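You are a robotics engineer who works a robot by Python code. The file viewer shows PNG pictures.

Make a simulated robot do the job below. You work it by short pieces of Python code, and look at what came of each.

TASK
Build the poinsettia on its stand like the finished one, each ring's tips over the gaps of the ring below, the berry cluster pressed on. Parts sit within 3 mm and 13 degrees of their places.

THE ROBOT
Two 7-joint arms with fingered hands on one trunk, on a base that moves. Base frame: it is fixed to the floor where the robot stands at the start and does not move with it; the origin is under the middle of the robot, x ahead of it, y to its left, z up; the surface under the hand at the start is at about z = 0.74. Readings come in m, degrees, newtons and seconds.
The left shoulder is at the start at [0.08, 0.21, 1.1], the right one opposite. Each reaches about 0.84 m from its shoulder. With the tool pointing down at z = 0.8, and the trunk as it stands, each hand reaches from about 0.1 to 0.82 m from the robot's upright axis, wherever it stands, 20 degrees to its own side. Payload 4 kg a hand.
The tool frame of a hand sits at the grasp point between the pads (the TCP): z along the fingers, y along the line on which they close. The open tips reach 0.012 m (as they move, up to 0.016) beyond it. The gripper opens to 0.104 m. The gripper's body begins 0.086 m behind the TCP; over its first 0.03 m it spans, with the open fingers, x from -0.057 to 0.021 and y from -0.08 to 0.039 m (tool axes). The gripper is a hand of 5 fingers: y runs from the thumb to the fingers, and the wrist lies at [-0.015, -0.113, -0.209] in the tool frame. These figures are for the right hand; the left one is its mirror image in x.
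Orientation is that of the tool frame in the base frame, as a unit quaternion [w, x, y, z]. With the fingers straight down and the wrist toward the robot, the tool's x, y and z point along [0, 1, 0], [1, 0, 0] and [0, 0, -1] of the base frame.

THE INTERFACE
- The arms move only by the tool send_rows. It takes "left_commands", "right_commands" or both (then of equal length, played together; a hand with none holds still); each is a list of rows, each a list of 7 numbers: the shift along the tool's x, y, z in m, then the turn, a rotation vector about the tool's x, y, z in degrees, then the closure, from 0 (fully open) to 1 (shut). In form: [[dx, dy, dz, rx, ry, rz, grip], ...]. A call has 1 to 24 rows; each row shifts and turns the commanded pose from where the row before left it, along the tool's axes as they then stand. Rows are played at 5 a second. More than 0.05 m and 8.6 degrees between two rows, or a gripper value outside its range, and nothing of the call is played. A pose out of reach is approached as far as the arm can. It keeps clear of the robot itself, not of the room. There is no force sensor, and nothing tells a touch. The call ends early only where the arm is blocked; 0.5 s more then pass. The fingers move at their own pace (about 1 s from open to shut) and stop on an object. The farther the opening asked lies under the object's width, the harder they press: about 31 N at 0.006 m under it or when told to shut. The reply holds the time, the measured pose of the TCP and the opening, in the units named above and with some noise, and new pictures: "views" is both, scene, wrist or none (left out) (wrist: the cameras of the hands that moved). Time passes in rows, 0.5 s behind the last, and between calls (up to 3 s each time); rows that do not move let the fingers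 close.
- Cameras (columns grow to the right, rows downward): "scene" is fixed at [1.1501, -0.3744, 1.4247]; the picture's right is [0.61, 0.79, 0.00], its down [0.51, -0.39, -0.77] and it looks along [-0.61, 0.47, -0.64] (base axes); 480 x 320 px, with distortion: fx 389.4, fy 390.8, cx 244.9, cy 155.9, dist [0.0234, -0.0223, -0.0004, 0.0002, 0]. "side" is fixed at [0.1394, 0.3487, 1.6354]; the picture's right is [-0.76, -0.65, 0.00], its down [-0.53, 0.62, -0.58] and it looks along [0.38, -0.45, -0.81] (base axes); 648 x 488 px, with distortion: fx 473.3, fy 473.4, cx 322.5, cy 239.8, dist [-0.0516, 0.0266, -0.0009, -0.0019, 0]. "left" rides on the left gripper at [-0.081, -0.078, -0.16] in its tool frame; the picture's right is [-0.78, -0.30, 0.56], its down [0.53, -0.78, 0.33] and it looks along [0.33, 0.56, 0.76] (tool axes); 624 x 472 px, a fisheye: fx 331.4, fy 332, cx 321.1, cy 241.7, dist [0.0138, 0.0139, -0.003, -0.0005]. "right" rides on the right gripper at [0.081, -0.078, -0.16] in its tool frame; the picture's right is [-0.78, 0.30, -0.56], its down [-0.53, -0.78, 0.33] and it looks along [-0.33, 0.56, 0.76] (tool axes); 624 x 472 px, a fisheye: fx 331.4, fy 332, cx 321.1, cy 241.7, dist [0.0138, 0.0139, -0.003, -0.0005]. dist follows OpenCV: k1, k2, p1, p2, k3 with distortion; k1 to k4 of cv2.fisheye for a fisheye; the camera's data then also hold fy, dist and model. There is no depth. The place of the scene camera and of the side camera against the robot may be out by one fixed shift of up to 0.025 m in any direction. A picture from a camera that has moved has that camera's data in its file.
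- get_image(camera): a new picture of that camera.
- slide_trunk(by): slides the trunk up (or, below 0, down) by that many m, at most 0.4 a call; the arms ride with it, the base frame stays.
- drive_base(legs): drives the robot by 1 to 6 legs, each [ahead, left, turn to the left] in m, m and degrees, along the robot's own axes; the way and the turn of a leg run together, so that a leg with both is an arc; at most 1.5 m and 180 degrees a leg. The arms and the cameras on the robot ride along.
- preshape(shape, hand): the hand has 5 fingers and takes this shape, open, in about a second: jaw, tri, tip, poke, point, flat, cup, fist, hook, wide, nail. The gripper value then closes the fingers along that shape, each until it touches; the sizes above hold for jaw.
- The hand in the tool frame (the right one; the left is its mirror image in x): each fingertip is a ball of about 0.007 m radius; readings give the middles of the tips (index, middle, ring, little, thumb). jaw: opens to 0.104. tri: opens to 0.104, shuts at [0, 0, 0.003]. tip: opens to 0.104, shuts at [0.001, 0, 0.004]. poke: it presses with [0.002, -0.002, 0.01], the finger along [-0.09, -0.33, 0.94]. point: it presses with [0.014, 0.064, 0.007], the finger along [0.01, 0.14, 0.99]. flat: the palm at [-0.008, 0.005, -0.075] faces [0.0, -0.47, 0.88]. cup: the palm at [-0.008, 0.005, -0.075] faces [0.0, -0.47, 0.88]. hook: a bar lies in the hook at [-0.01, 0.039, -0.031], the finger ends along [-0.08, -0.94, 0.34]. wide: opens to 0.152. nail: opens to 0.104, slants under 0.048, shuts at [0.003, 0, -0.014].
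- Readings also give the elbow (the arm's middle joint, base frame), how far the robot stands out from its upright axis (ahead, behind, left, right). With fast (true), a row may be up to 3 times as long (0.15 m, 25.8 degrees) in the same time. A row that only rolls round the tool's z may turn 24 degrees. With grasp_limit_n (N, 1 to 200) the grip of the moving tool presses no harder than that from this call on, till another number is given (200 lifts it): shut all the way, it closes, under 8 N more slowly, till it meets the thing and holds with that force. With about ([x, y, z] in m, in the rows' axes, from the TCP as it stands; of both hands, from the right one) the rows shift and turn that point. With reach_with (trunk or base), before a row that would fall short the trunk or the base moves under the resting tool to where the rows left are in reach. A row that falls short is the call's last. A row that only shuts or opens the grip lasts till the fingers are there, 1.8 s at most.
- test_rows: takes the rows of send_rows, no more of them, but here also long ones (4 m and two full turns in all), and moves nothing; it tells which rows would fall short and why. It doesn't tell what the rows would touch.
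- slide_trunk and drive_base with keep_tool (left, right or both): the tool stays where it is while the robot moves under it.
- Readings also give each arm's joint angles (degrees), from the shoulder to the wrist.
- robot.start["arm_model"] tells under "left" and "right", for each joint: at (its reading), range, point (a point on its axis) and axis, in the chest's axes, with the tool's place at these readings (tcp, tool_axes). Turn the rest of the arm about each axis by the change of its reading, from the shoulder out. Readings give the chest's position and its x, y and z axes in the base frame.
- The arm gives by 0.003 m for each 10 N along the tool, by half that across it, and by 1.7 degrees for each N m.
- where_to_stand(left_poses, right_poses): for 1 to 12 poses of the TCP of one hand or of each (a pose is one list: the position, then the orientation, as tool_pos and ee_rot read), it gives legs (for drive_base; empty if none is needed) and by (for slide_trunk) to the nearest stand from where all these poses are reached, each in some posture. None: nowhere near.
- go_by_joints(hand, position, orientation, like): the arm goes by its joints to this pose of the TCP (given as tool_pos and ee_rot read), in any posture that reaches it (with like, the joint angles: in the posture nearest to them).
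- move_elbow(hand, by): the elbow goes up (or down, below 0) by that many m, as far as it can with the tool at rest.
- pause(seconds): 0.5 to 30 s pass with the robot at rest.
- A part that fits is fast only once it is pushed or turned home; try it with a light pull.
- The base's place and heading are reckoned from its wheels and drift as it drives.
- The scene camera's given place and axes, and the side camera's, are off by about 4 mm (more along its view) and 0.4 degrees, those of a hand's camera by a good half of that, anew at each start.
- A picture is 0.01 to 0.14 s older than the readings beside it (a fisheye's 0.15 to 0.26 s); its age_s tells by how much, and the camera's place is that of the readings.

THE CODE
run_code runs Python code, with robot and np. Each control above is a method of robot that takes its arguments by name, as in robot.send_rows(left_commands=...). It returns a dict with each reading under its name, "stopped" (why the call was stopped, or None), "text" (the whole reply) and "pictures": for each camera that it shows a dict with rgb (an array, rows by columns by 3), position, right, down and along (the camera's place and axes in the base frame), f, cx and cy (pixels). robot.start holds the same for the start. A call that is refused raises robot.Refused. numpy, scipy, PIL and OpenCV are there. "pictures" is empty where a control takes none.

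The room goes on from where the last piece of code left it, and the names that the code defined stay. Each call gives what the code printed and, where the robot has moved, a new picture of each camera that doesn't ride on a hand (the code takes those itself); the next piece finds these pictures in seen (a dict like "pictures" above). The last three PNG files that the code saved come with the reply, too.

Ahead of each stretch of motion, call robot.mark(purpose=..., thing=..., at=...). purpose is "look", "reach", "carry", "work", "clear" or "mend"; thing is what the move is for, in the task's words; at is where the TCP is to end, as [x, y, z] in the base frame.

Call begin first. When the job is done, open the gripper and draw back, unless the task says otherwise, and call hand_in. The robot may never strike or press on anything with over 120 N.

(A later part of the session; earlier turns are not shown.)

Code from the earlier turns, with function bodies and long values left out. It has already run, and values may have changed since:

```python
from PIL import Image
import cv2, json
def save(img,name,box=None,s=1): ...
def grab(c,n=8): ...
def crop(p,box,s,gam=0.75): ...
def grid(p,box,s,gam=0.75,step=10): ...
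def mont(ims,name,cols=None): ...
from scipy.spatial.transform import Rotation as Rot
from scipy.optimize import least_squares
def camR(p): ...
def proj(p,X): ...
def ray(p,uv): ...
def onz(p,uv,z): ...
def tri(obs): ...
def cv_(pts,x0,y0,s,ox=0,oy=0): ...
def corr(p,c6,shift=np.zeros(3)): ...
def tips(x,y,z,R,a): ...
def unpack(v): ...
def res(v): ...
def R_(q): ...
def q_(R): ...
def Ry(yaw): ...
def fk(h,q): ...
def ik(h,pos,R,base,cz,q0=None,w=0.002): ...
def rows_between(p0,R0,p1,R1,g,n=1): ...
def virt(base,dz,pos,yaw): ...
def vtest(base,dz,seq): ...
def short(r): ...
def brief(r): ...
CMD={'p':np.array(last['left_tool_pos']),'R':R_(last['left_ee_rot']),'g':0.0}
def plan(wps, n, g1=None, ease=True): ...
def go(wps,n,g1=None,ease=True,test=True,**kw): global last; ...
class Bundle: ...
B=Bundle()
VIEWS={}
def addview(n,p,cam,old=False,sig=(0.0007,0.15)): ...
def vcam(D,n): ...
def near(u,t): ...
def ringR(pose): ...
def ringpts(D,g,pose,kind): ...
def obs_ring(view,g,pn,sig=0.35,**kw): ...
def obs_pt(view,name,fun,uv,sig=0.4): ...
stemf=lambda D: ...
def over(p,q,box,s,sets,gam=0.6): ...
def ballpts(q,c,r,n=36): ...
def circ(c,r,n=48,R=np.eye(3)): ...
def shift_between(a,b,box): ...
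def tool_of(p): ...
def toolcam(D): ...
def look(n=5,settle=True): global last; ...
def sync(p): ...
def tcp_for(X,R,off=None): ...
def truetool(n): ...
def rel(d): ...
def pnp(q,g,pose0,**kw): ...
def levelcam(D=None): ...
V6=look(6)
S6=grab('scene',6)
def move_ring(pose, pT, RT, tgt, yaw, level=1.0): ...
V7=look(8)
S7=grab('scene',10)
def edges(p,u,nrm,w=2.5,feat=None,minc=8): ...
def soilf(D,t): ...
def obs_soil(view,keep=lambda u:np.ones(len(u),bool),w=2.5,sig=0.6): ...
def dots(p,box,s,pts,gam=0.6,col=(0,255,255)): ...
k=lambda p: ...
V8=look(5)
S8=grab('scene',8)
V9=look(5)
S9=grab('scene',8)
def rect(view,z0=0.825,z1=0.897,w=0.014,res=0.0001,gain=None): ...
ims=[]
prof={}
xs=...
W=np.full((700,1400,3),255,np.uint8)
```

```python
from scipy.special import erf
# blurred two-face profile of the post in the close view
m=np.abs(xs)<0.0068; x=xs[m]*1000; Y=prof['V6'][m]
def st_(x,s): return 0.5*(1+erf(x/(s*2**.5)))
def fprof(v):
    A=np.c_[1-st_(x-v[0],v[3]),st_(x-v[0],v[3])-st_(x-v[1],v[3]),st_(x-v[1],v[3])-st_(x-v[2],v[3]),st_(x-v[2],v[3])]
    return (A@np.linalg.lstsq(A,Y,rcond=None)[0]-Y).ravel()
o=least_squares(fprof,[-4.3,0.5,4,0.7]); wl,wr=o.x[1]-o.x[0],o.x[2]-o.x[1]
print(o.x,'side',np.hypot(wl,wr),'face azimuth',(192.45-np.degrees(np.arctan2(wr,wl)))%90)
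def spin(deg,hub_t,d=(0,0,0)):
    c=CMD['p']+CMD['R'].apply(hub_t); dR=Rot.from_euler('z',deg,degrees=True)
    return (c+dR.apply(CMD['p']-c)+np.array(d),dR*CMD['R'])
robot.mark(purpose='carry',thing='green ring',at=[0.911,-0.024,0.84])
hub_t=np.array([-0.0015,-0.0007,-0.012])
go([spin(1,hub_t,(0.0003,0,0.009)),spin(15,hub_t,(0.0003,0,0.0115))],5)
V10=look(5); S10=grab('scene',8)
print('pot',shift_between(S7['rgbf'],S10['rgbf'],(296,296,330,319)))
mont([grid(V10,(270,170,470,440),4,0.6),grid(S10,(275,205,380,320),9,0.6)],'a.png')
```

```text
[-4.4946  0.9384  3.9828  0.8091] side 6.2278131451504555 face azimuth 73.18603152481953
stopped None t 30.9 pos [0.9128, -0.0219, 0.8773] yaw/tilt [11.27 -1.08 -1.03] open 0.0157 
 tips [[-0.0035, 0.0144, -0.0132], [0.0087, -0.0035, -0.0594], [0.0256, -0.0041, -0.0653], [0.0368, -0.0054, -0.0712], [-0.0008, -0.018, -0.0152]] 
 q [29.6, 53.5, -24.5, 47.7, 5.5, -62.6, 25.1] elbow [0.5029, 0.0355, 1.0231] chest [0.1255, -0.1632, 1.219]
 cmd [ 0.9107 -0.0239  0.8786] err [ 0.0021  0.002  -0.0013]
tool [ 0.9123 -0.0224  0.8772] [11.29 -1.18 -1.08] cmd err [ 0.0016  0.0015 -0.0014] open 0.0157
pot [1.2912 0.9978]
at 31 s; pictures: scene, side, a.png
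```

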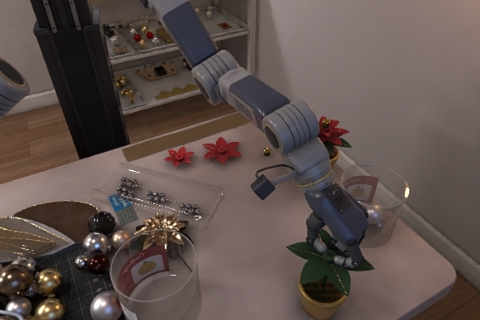

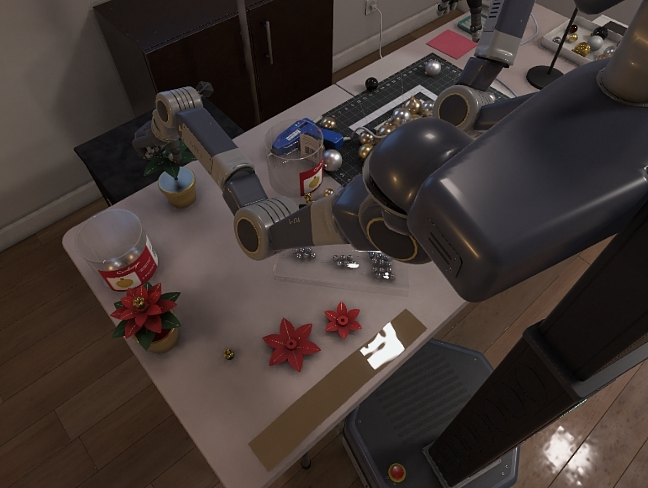

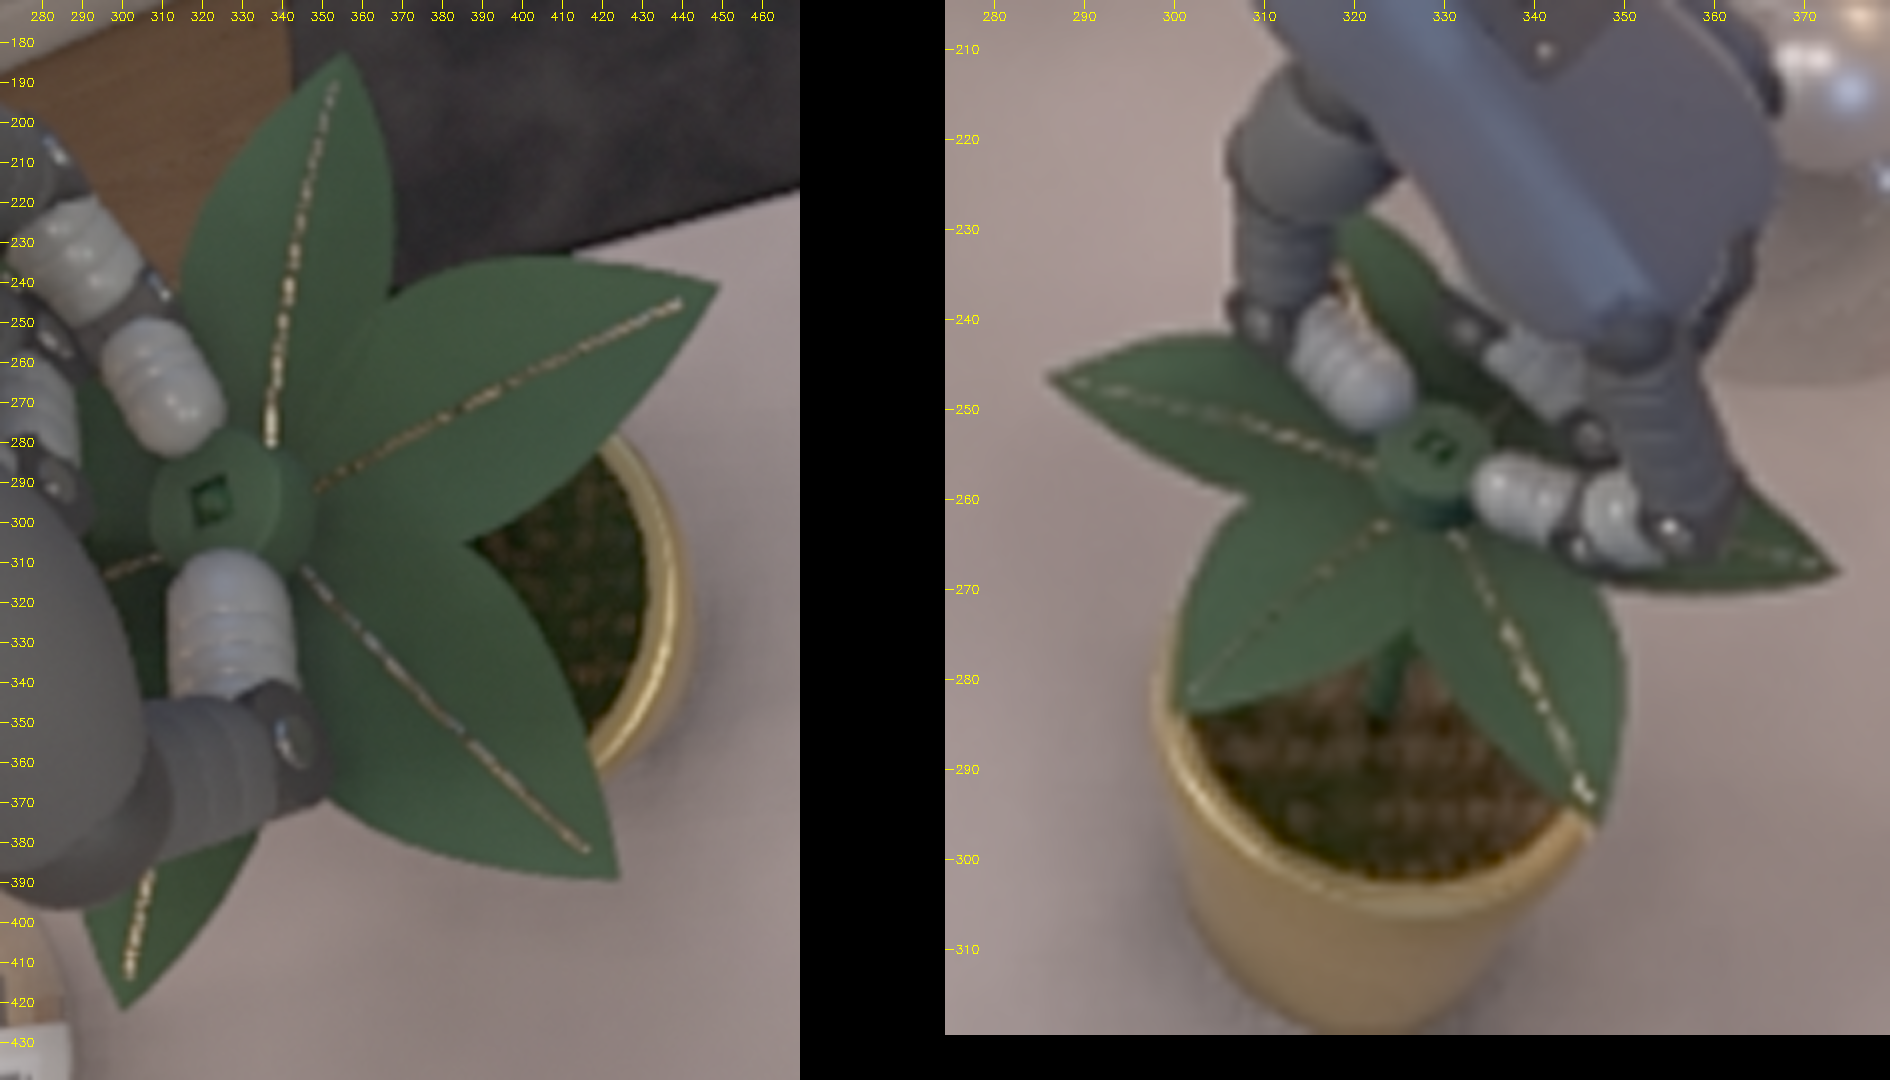

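```python
lc=levelcam(); k=lambda p:cv_(p,270,170,4)
h=pnp(lc,'G',[0,-0.002,0.012,24,0,0],tips=k([(345,50),(722,284),(620,881),(122,1013)]),val=k([(387,298),(463,543)]),hole=k([(212,500)]))
go([spin(2,hub_t,(0,0,-0.003)),spin(7,hub_t,(0,0,-0.007))],5,ease=False)
V11=look(5); S11=grab('scene',8)
print('pot',shift_between(S7['rgbf'],S11['rgbf'],(296,300,330,319)))
mont([grid(V11,(270,170,470,440),4,0.6),grid(S11,(275,205,380,320),9,0.6)],'a.png')
```

```text
G pose [-0.0008 -0.0019  0.012 ] yaw 23.7 tilt [0.83 0.27] rms 0.22
stopped None t 32.7 pos [0.9119, -0.023, 0.8766] yaw/tilt [18.39 -1.64 -0.47] open 0.0162 
 tips [[-0.0028, 0.014, -0.0142], [0.0087, -0.0035, -0.0594], [0.0256, -0.0041, -0.0653], [0.0368, -0.0054, -0.0712], [-0.0001, -0.0184, -0.0153]] 
 q [27.6, 53.8, -24.7, 46.4, -0.1, -63.8, 34.7] elbow [0.5066, 0.0313, 1.0293] chest [0.1239, -0.1644, 1.219]
 cmd [ 0.9106 -0.0239  0.8716] err [0.0013 0.0009 0.005 ]
tool [ 0.9133 -0.0228  0.8767] [18.38 -1.8  -0.59] cmd err [0.0027 0.0011 0.005 ] open 0.0168
pot [0.1405 0.9939]
at 33 s; pictures: scene, side, a.png
```

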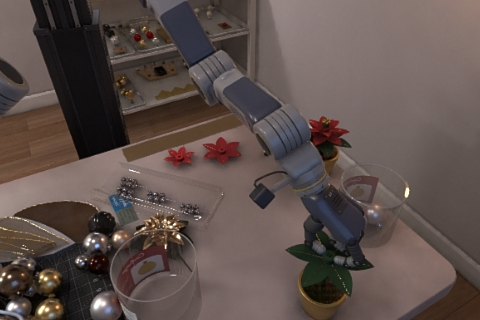

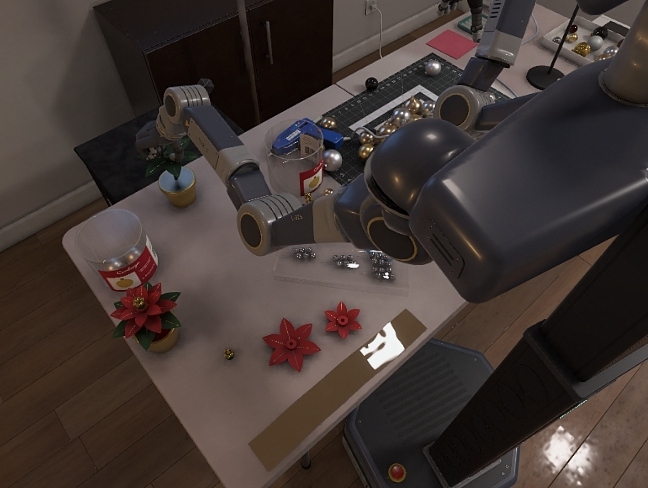

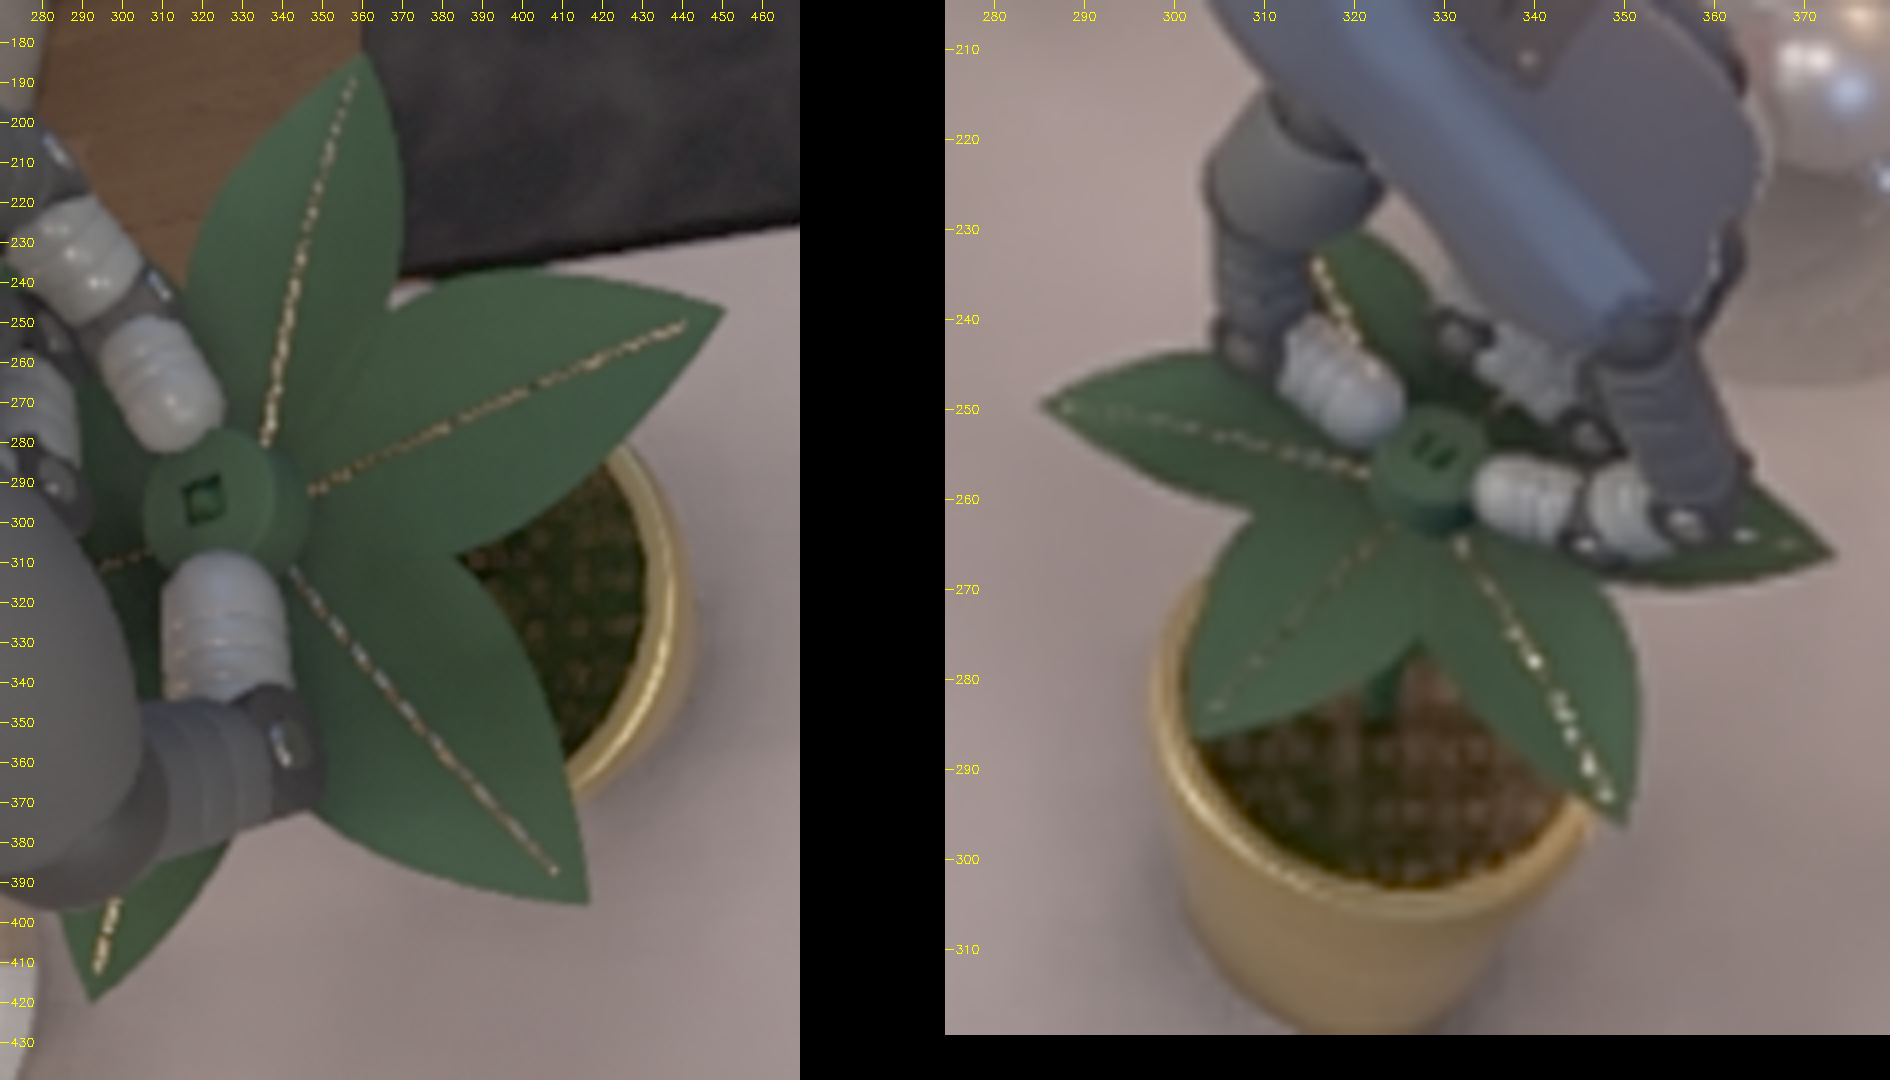

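```python
def lin(a): return (np.clip(a,0,255)/255.)**2.2
def fitprof(v,e0,zr=(0.852,0.872),L=True,rng=0.0075):
    im,az,xs,zs=rect(v); mm=(zs<zr[1])&(zs>zr[0]); m=np.abs(xs)<rng; x=xs[m]*1000
    Y=(lin(im)*255*4 if L else im)[mm].mean(0)[m]
    def f(v):
        S=[np.ones_like(x)]+[st_(x-e,v[-1]) for e in v[:-1]]+[np.zeros_like(x)]
        A=np.array([S[i]-S[i+1] for i in range(len(S)-1)]).T
        return (A@np.linalg.lstsq(A,Y,rcond=None)[0]-Y).ravel()
    o=least_squares(f,e0); return o.x,az,np.sqrt(np.mean(o.fun**2))
for L_ in (True,False):
    for v,e0,zr in [('V6',[-4.3,0.5,4,0.7],(0.852,0.862)),('V6',[-4.3,0.5,4,0.7],(0.862,0.873)),('left0',[-3.5,3,1.2],(0.85,0.872)),('side0',[-3.5,3.5,1.2],(0.85,0.872)),('right0',[-4,0.5,4,1],(0.855,0.864)),('scene0',[-4,0,4,1],(0.863,0.873))]:
        e,az,rms=fitprof(v,e0,zr,L_); s=''
        if len(e)==4:
            wl,wr=e[1]-e[0],e[2]-e[1]; s='side %.2f face %.1f'%(np.hypot(wl,wr),(az-np.degrees(np.arctan2(wr,wl)))%90)
        print(L_,v,e.round(2),round(e[-2]-e[0],2),round(rms,2),s)
    print('pin',fitprof('V6',[-2.4,2.4,0.7],(0.884,0.888),L_,0.005)[0])
# hole in the mid ring, rectified
def topview(q,p,c,w,res=0.00005,yaw=0):
    xs_=np.arange(-w,w,res); a=np.radians(yaw); ex=np.array([np.cos(a),np.sin(a),0]); ey=np.array([-np.sin(a),np.cos(a),0])
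    X=c+xs_[None,:,None]*ex-xs_[:,None,None]*ey; u=proj(q,X.reshape(-1,3)).reshape(len(xs_),len(xs_),2).astype(np.float32)
    return cv2.remap(p['rgbf'],u[...,0],u[...,1],cv2.INTER_LANCZOS4)
ims=[]
for v,n in [('V1','t_M'),('V1','t_G'),('V7','h7'),('right0','t_S')]:
    pose=B.par[n]; a=topview(vcam(B.par,v),VIEWS[v][0],pose[:3],0.012,yaw=pose[3]); a=np.clip(a*200/np.percentile(a,98),0,255).astype(np.uint8).copy()
    for t in (-3,3): cv2.line(a,(240+t*20,0),(240+t*20,100),(255,255,0),1); cv2.line(a,(0,240+t*20),(100,240+t*20),(255,255,0),1)
    ims.append(a)
mont(ims,'a.png')
a=V6['rgbf'][155:210,283:345]; a=cv2.resize(np.clip((a-20)*3.2,0,255),None,fx=16,fy=16,interpolation=cv2.INTER_LANCZOS4); Image.fromarray(np.clip(a,0,255).astype(np.uint8)).save('b.png')
```

```text
True V6 [-4.34  2.52  2.52  1.18] 6.86 0.4 side 6.86 face 12.4
True V6 [-4.19  0.92  3.75  0.79] 7.94 0.44 side 5.84 face 73.5
True left0 [-3.05  3.02  1.26] 6.07 0.32 
True side0 [-2.87  3.29  0.95] 6.16 0.33 
True right0 [-4.58  1.12  4.18  1.03] 8.76 0.54 side 6.47 face 73.9
True scene0 [-4.21 -0.85  4.55  0.86] 8.76 2.64 side 6.36 face 65.0
pin [-1.813   2.316   0.9208]
False V6 [-4.63  1.05  3.93  0.84] 8.57 0.7 side 6.37 face 75.6
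False V6 [-4.37  0.86  3.99  0.75] 8.35 0.7 side 6.09 face 71.5
False left0 [-3.48  3.24  1.18] 6.72 0.7 
False side0 [-3.14  3.54  0.92] 6.68 0.86 
False right0 [-4.2   1.01  4.45  1.11] 8.65 0.7 side 6.25 face 68.7
False scene0 [-3.88 -0.18  4.02  1.02] 7.89 1.23 side 5.59 face 74.6
pin [-2.1607  2.5374  0.9162]
at 33 s; pictures: a.png, b.png
```

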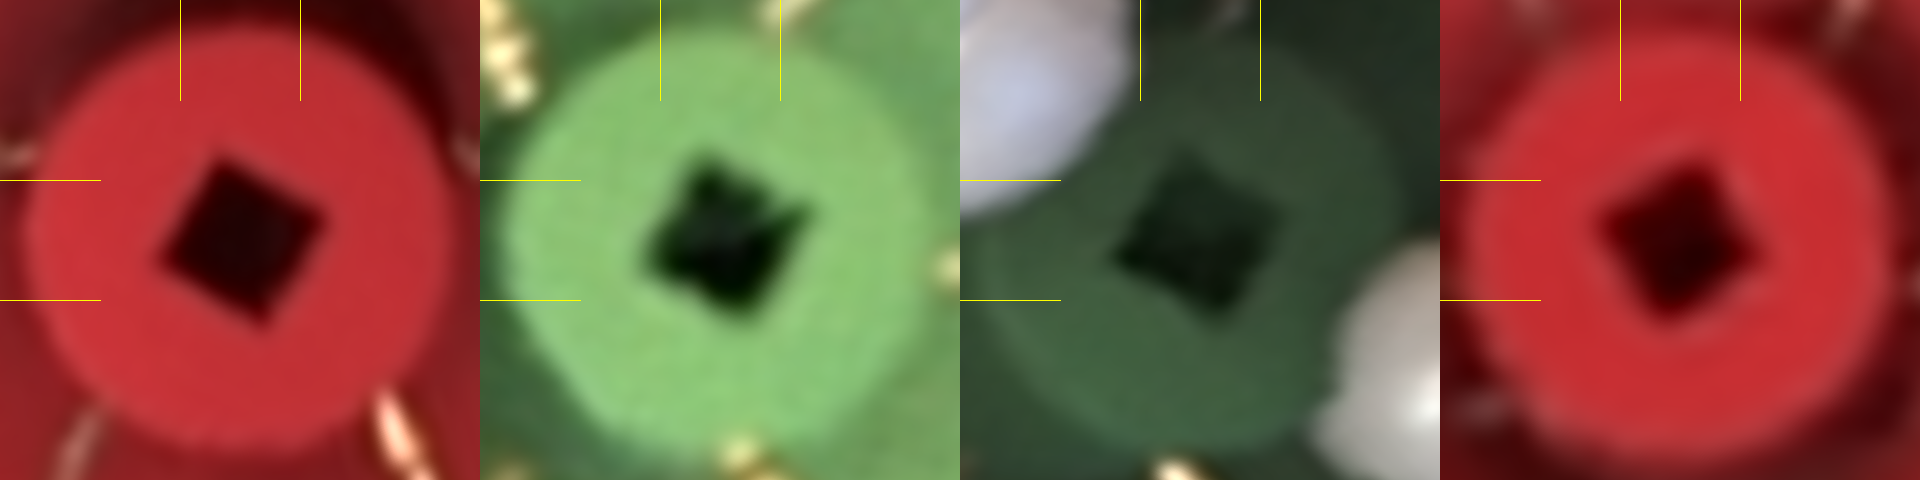

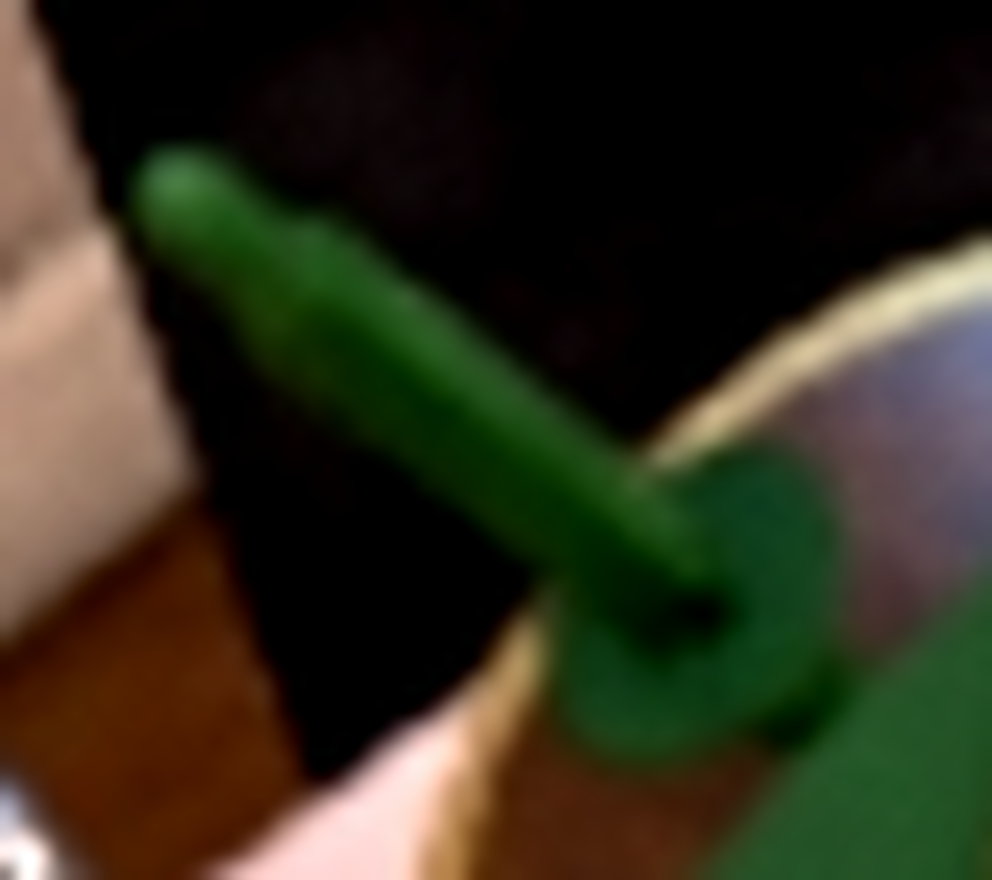

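```python
addview('V11',V11,'left',sig=(0.0009,0.12)); addview('S11',S11,'scene',True)
B.add('h11',[0.9115,-0.0237,0.889,38,0,0])
k=lambda p:cv_(p,270,170,4)
obs_ring('V11','G','h11',tips=k([(364,52),(729,310),(590,906),(92,1003)]),val=k([(388,309),(453,553)]),corn=k([(218,474),(226,514),(189,528),(180,487)]))
k=lambda p:cv_(p,275,205,9,945)
obs_ring('S11','G','h11',hole=k([(1434,452)]),tips=k([(1036,405),(1196,738),(1627,829),(1839,554)]),val=k([(1257,513),(1417,640)]))
B.solve(['h11','v_V11'],quiet=True); B.show('h11'); print(np.degrees(B.par['h11'][4:]))
def boost(a,g=1): return np.clip((a-np.percentile(a,1))*255/(np.percentile(a,85)*1.5-np.percentile(a,1)),0,255).astype(np.uint8)
ims=[]
for p in (V9,V10,V11): ims.append(cv2.resize(boost(p['rgbf'][278:310,305:337]),None,fx=18,fy=18,interpolation=cv2.INTER_LANCZOS4))
for p in (S9,S10,S11): ims.append(cv2.resize(boost(p['rgbf'][247:263,321:337]),None,fx=36,fy=36,interpolation=cv2.INTER_LANCZOS4))
mont(ims,'a.png',3)
for nm,S in [('S7',S7),('S8',S8),('S9',S9),('S10',S10),('S11',S11)]:
    print(nm,'rim',shift_between(S6['rgbf'],S['rgbf'],(298,297,336,308)),'foot',shift_between(S6['rgbf'],S['rgbf'],(297,307,340,320)))
```

```text
h11 [ 0.9128 -0.0243  0.8888 39.2642  0.0034 -0.0077] +- [0.0003 0.0005 0.0007 0.1465 0.0054 0.0045]
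[ 0.1933 -0.4403]
S7 rim [-0.1277  0.2595] foot [-0.0038  0.0014]
S8 rim [-0.0647  0.4534] foot [-0.214   0.9105]
S9 rim [-0.005   1.6455] foot [0.6481 1.7155]
S10 rim [0.8811 1.2244] foot [1.2563 1.403 ]
S11 rim [0.5605 1.7089] foot [1.193  1.6588]
at 33 s; pictures: a.png
```

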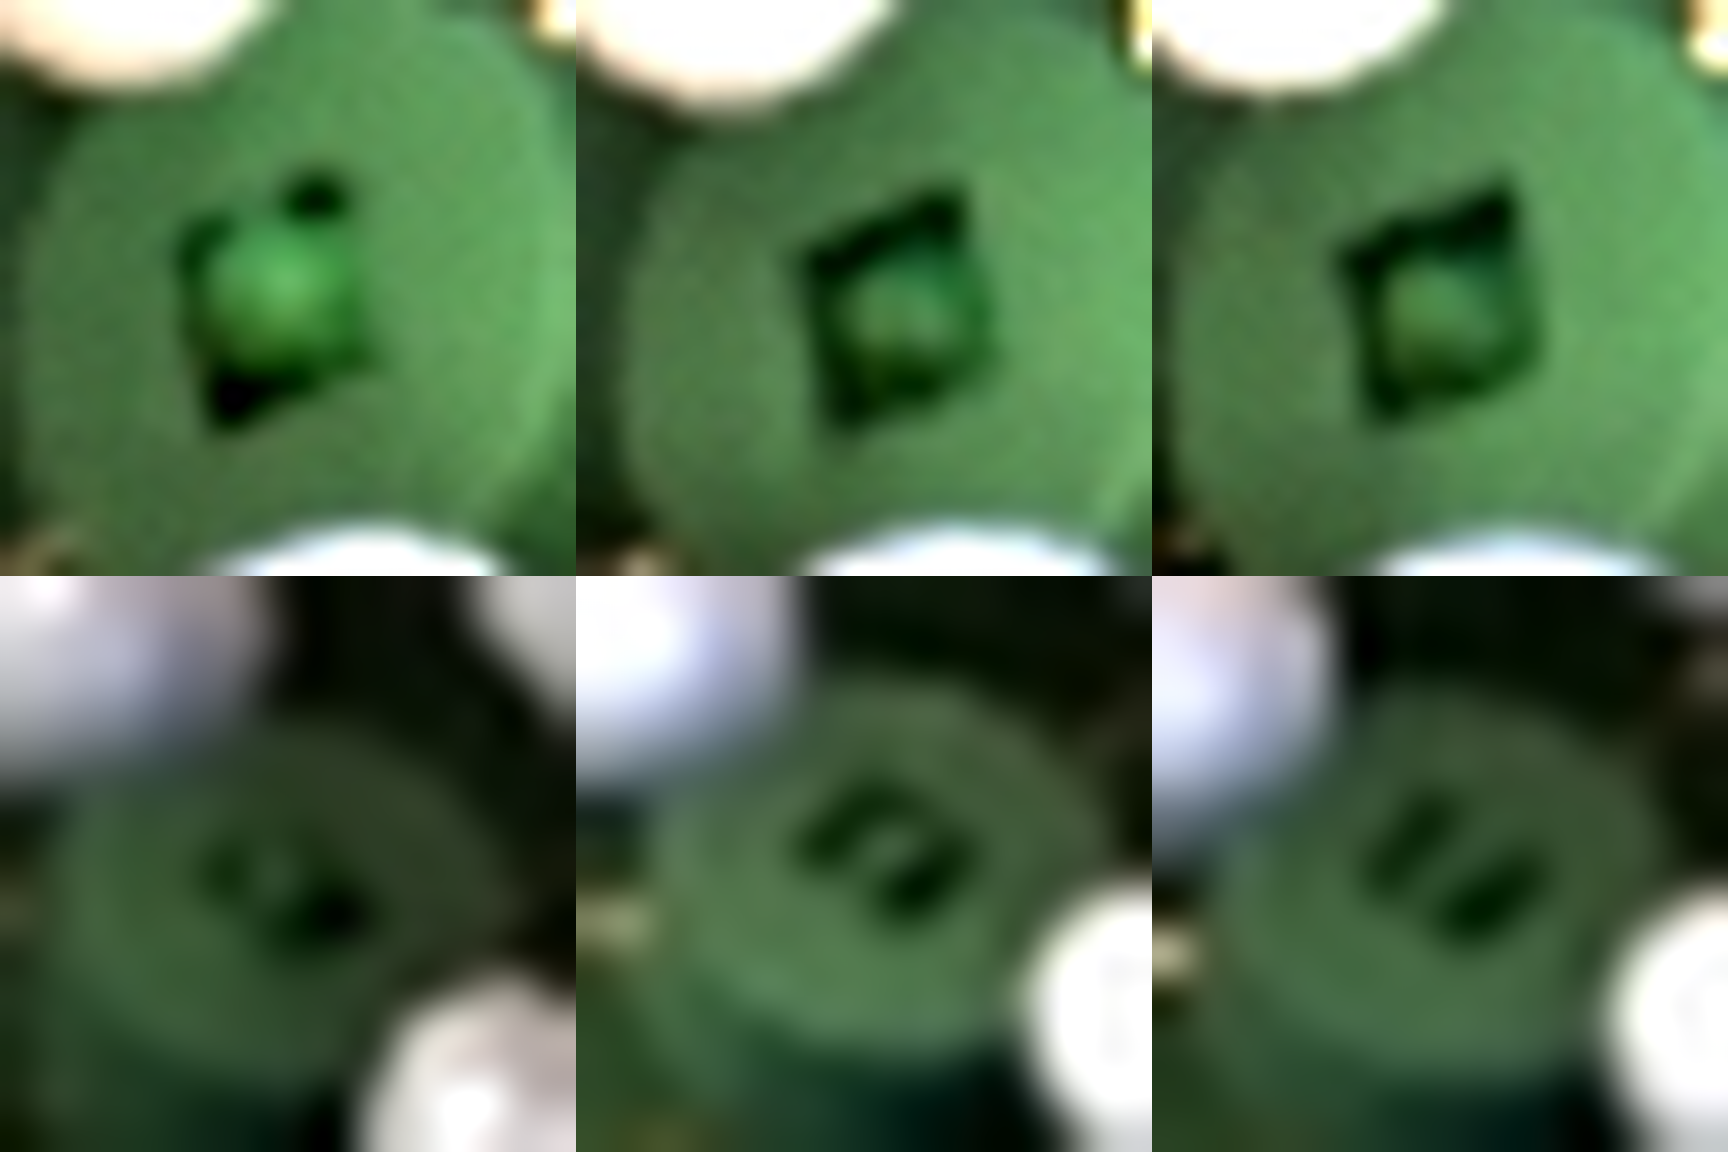

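```python
go([spin(0.5,hub_t,(-0.0002,0,0.005)),spin(4,hub_t,(-0.0005,0.0001,0.0068))],3)
V12=look(8); S12=grab('scene',10)
print('rim',shift_between(S6['rgbf'],S12['rgbf'],(298,297,336,308)),'foot',shift_between(S6['rgbf'],S12['rgbf'],(297,307,340,320)))
def pinpic(V,S): return [cv2.resize(boost(V['rgbf'][278:310,305:337]),None,fx=18,fy=18,interpolation=cv2.INTER_LANCZOS4),cv2.resize(boost(S['rgbf'][247:263,321:337]),None,fx=36,fy=36,interpolation=cv2.INTER_LANCZOS4)]
mont(pinpic(V12,S12),'b.png')
mont([grid(V12,(270,170,470,440),4,0.6),grid(S12,(275,205,380,320),9,0.6)],'a.png')
```

```text
stopped None t 34.3 pos [0.9122, -0.0215, 0.8764] yaw/tilt [22.68 -1.18 -0.51] open 0.016 
 tips [[-0.0029, 0.0133, -0.0129], [0.0087, -0.0035, -0.0594], [0.0256, -0.0041, -0.0653], [0.0368, -0.0054, -0.0712], [-0.0018, -0.0175, -0.0144]] 
 q [26.5, 54.5, -24.5, 45.8, -2.6, -66.1, 39.7] elbow [0.5083, 0.0274, 1.0289] chest [0.1266, -0.1641, 1.2189]
 cmd [ 0.91   -0.0237  0.8784] err [ 0.0022  0.0022 -0.002 ]
tool [ 0.9117 -0.0227  0.8794] [22.64 -1.2  -0.54] cmd err [0.0018 0.001  0.001 ] open 0.0159
rim [0.636  2.0632] foot [0.6029 1.9019]
at 35 s; pictures: scene, side, b.png, a.png
```

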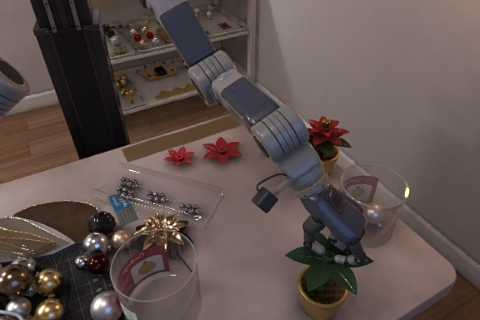

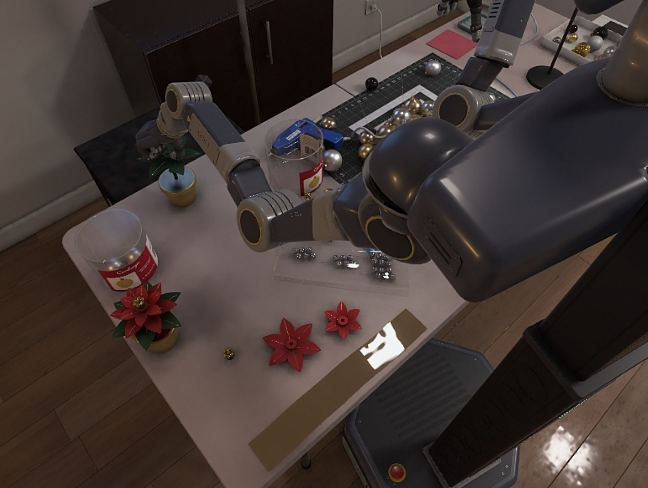

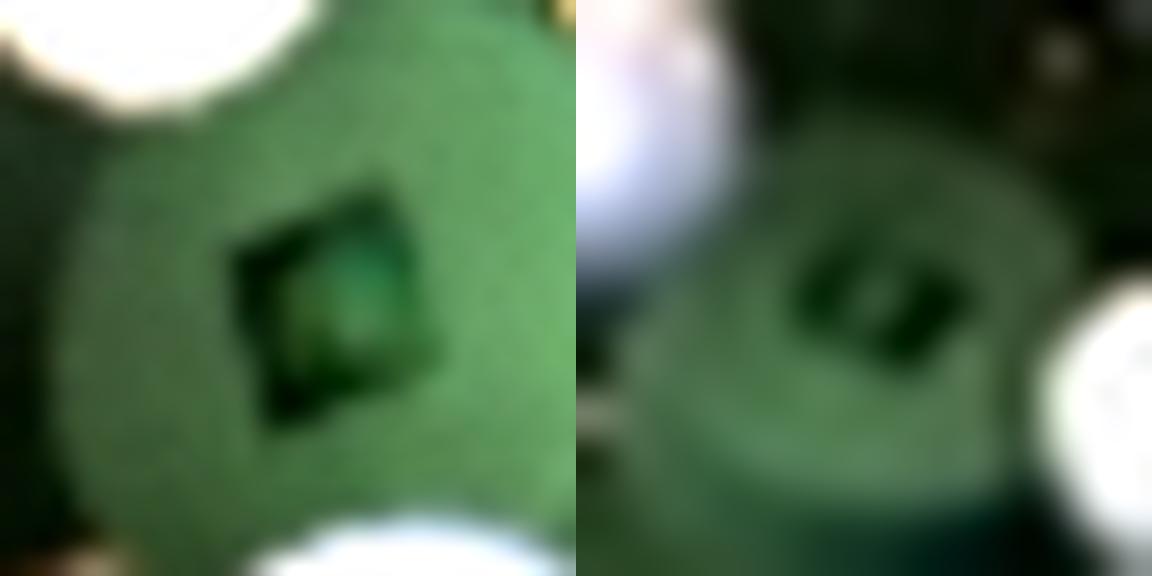

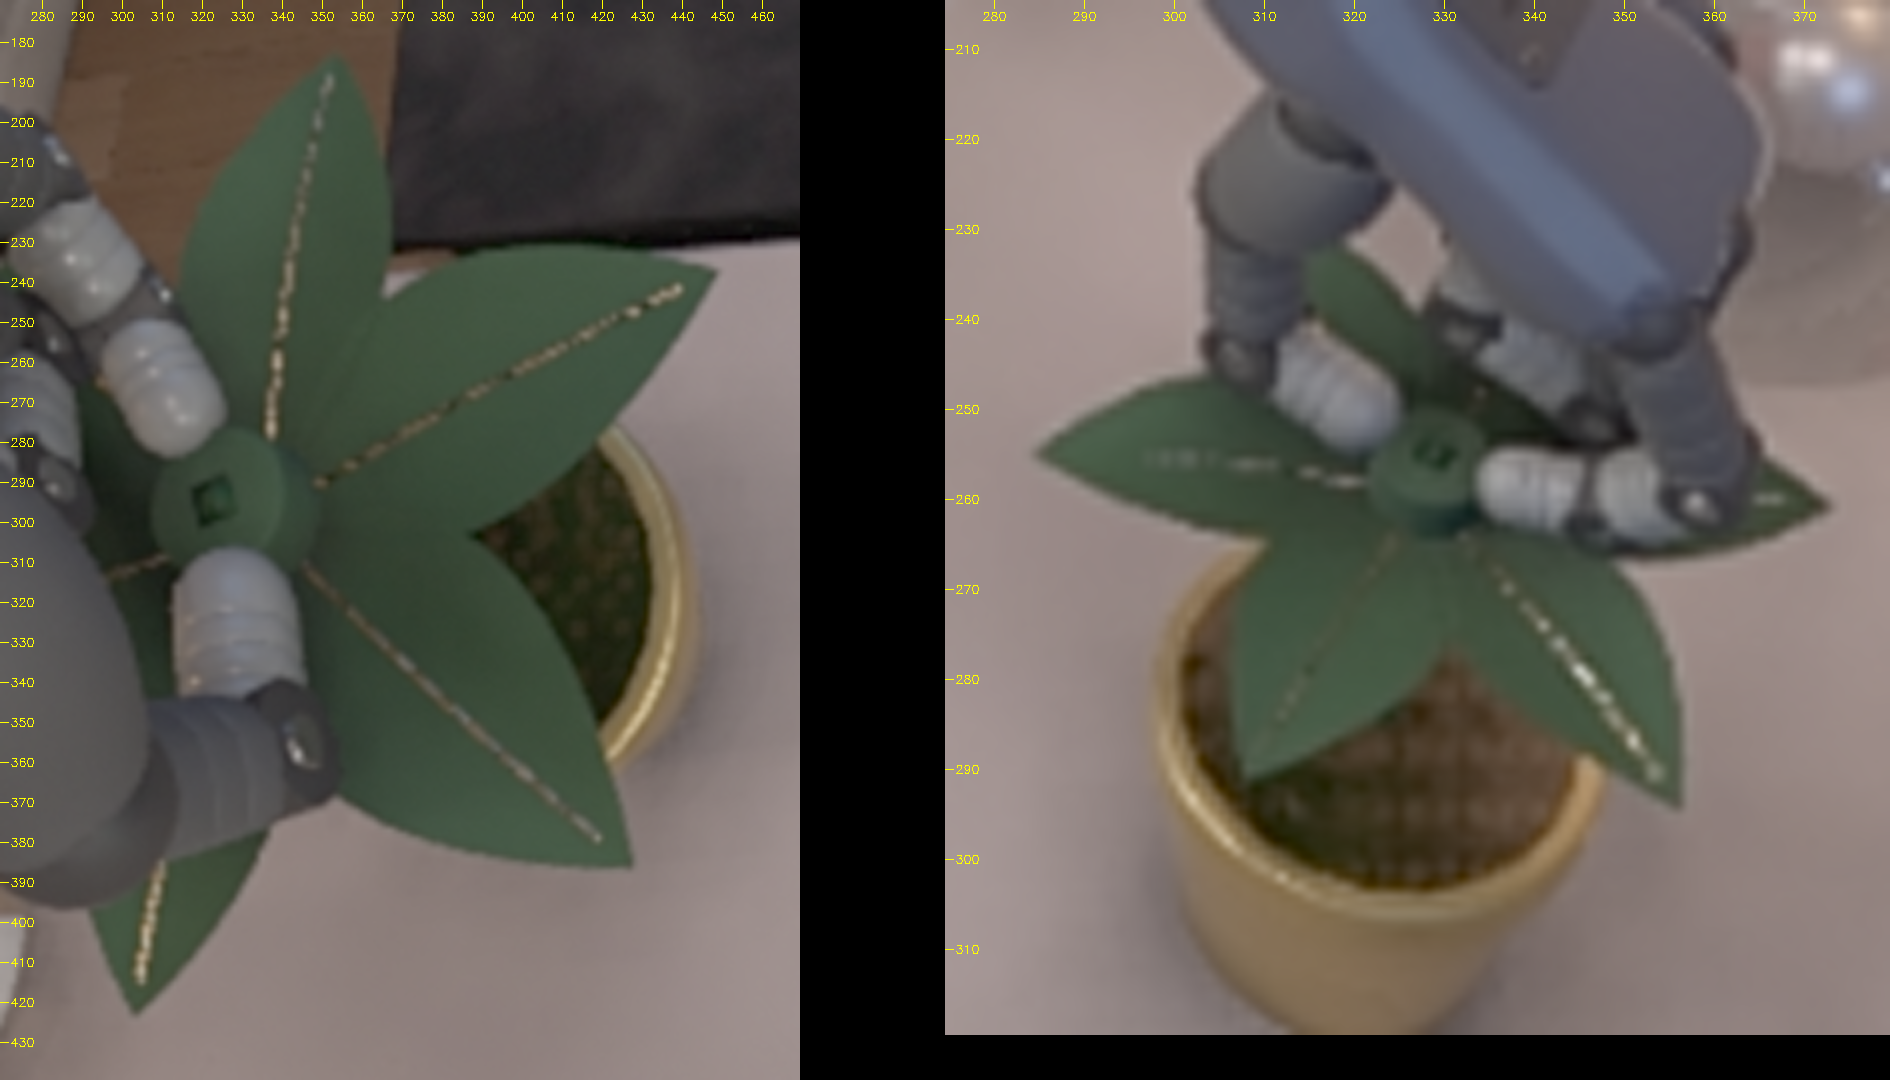

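```python
go([spin(-1,hub_t,(0,0,-0.002)),spin(-3,hub_t,(0,0,-0.0045))],4,ease=False)
V13=look(8); S13=grab('scene',10)
print('rim',shift_between(S6['rgbf'],S13['rgbf'],(298,297,336,308)),'foot',shift_between(S6['rgbf'],S13['rgbf'],(297,307,340,320)))
mont(pinpic(V13,S13),'b.png')
mont([grid(V13,(270,170,470,440),4,0.6),grid(S13,(275,205,380,320),9,0.6)],'a.png')
```

```text
stopped None t 35.9 pos [0.9127, -0.0224, 0.8733] yaw/tilt [19.37 -1.16 -0.54] open 0.016 
 tips [[-0.0029, 0.0133, -0.0129], [0.0087, -0.0035, -0.0594], [0.0256, -0.0041, -0.0653], [0.0368, -0.0054, -0.0712], [-0.0018, -0.0175, -0.0144]] 
 q [27.3, 54.0, -24.4, 46.0, -0.6, -64.5, 35.7] elbow [0.5064, 0.0264, 1.0251] chest [0.1262, -0.164, 1.2189]
 cmd [ 0.91   -0.0238  0.8739] err [ 0.0027  0.0014 -0.0006]
tool [ 0.9126 -0.0208  0.874 ] [19.4  -1.08 -0.63] cmd err [0.0025 0.003  0.    ] open 0.016
rim [0.823  2.0543] foot [0.9226 1.8499]
at 36 s; pictures: scene, side, b.png, a.png
```

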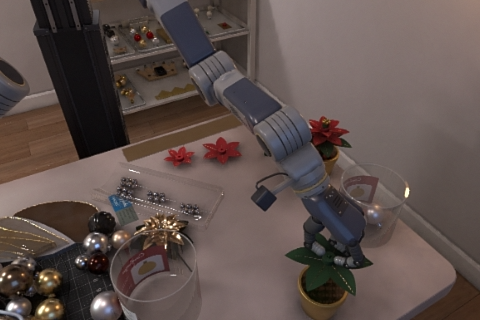

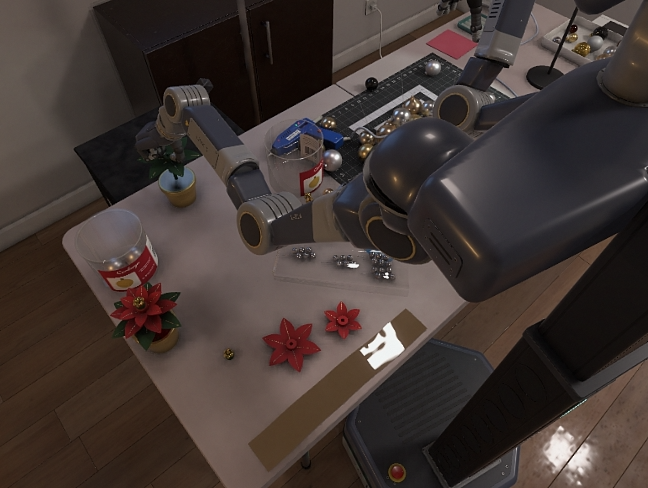

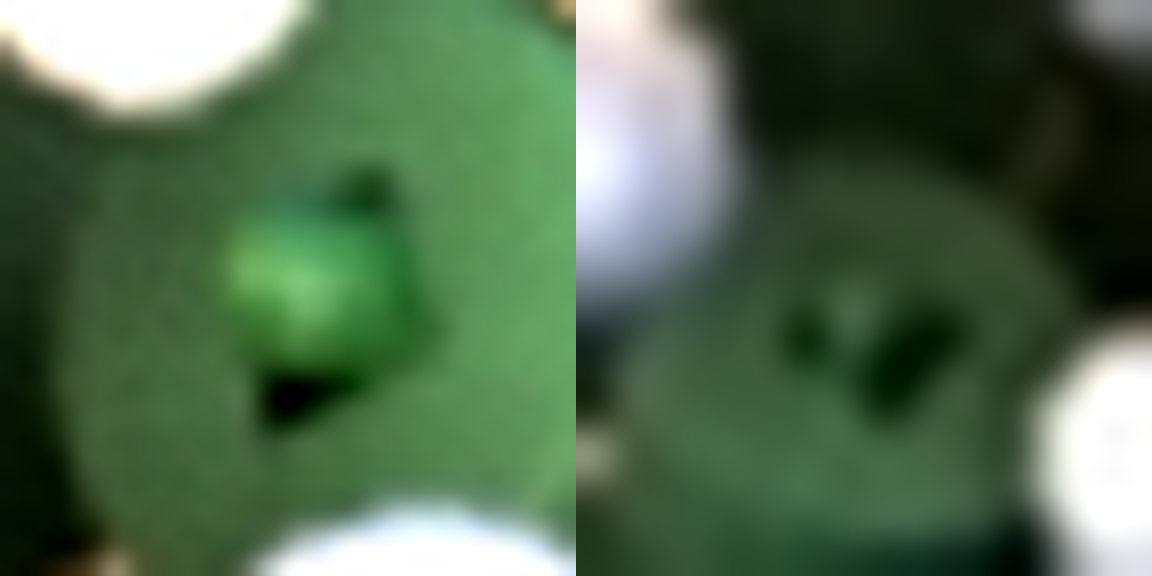

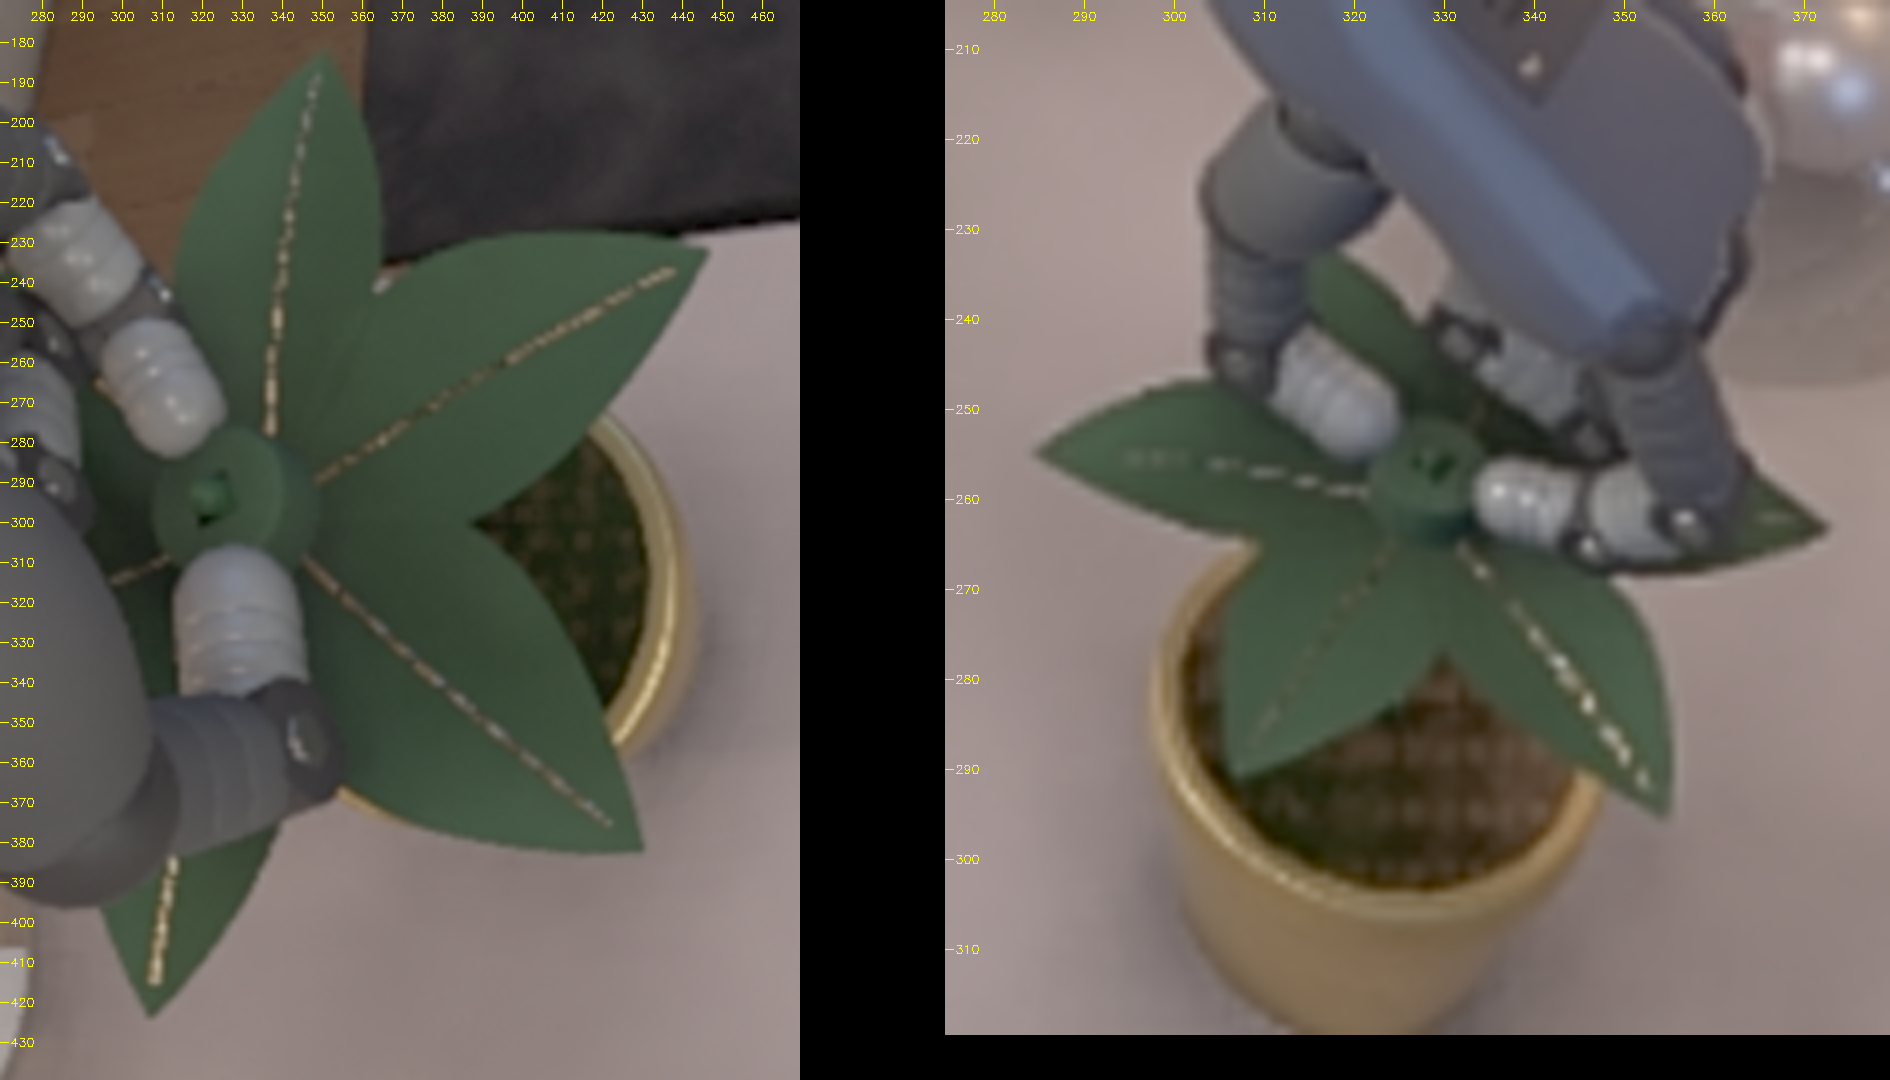

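```python
go([(CMD['p']+[0,0,-0.020],CMD['R'])],5)
V14=look(6); S14=grab('scene',8)
print('rim',shift_between(S6['rgbf'],S14['rgbf'],(298,297,336,308)),'foot',shift_between(S6['rgbf'],S14['rgbf'],(297,307,340,320)))
mont([grid(V14,(260,170,460,440),4,0.6),grid(S14,(275,215,380,320),9,0.6)],'a.png')
```

```text
stopped None t 37.7 pos [0.9114, -0.0229, 0.8534] yaw/tilt [19.37 -1.07 -0.48] open 0.0157 
 tips [[-0.0029, 0.0133, -0.0129], [0.0087, -0.0035, -0.0594], [0.0256, -0.0041, -0.0653], [0.0368, -0.0054, -0.0712], [-0.0007, -0.0177, -0.0147]] 
 q [27.0, 53.0, -24.5, 43.8, -1.3, -61.5, 36.5] elbow [0.5016, 0.0281, 1.0248] chest [0.1262, -0.1644, 1.2189]
 cmd [ 0.91   -0.0238  0.8539] err [ 0.0014  0.0009 -0.0005]
tool [ 0.9121 -0.0218  0.8536] [19.45 -1.15 -0.63] cmd err [ 0.002   0.0019 -0.0003] open 0.0157
rim [0.4135 2.0901] foot [0.8836 1.753 ]
at 38 s; pictures: scene, side, a.png
```

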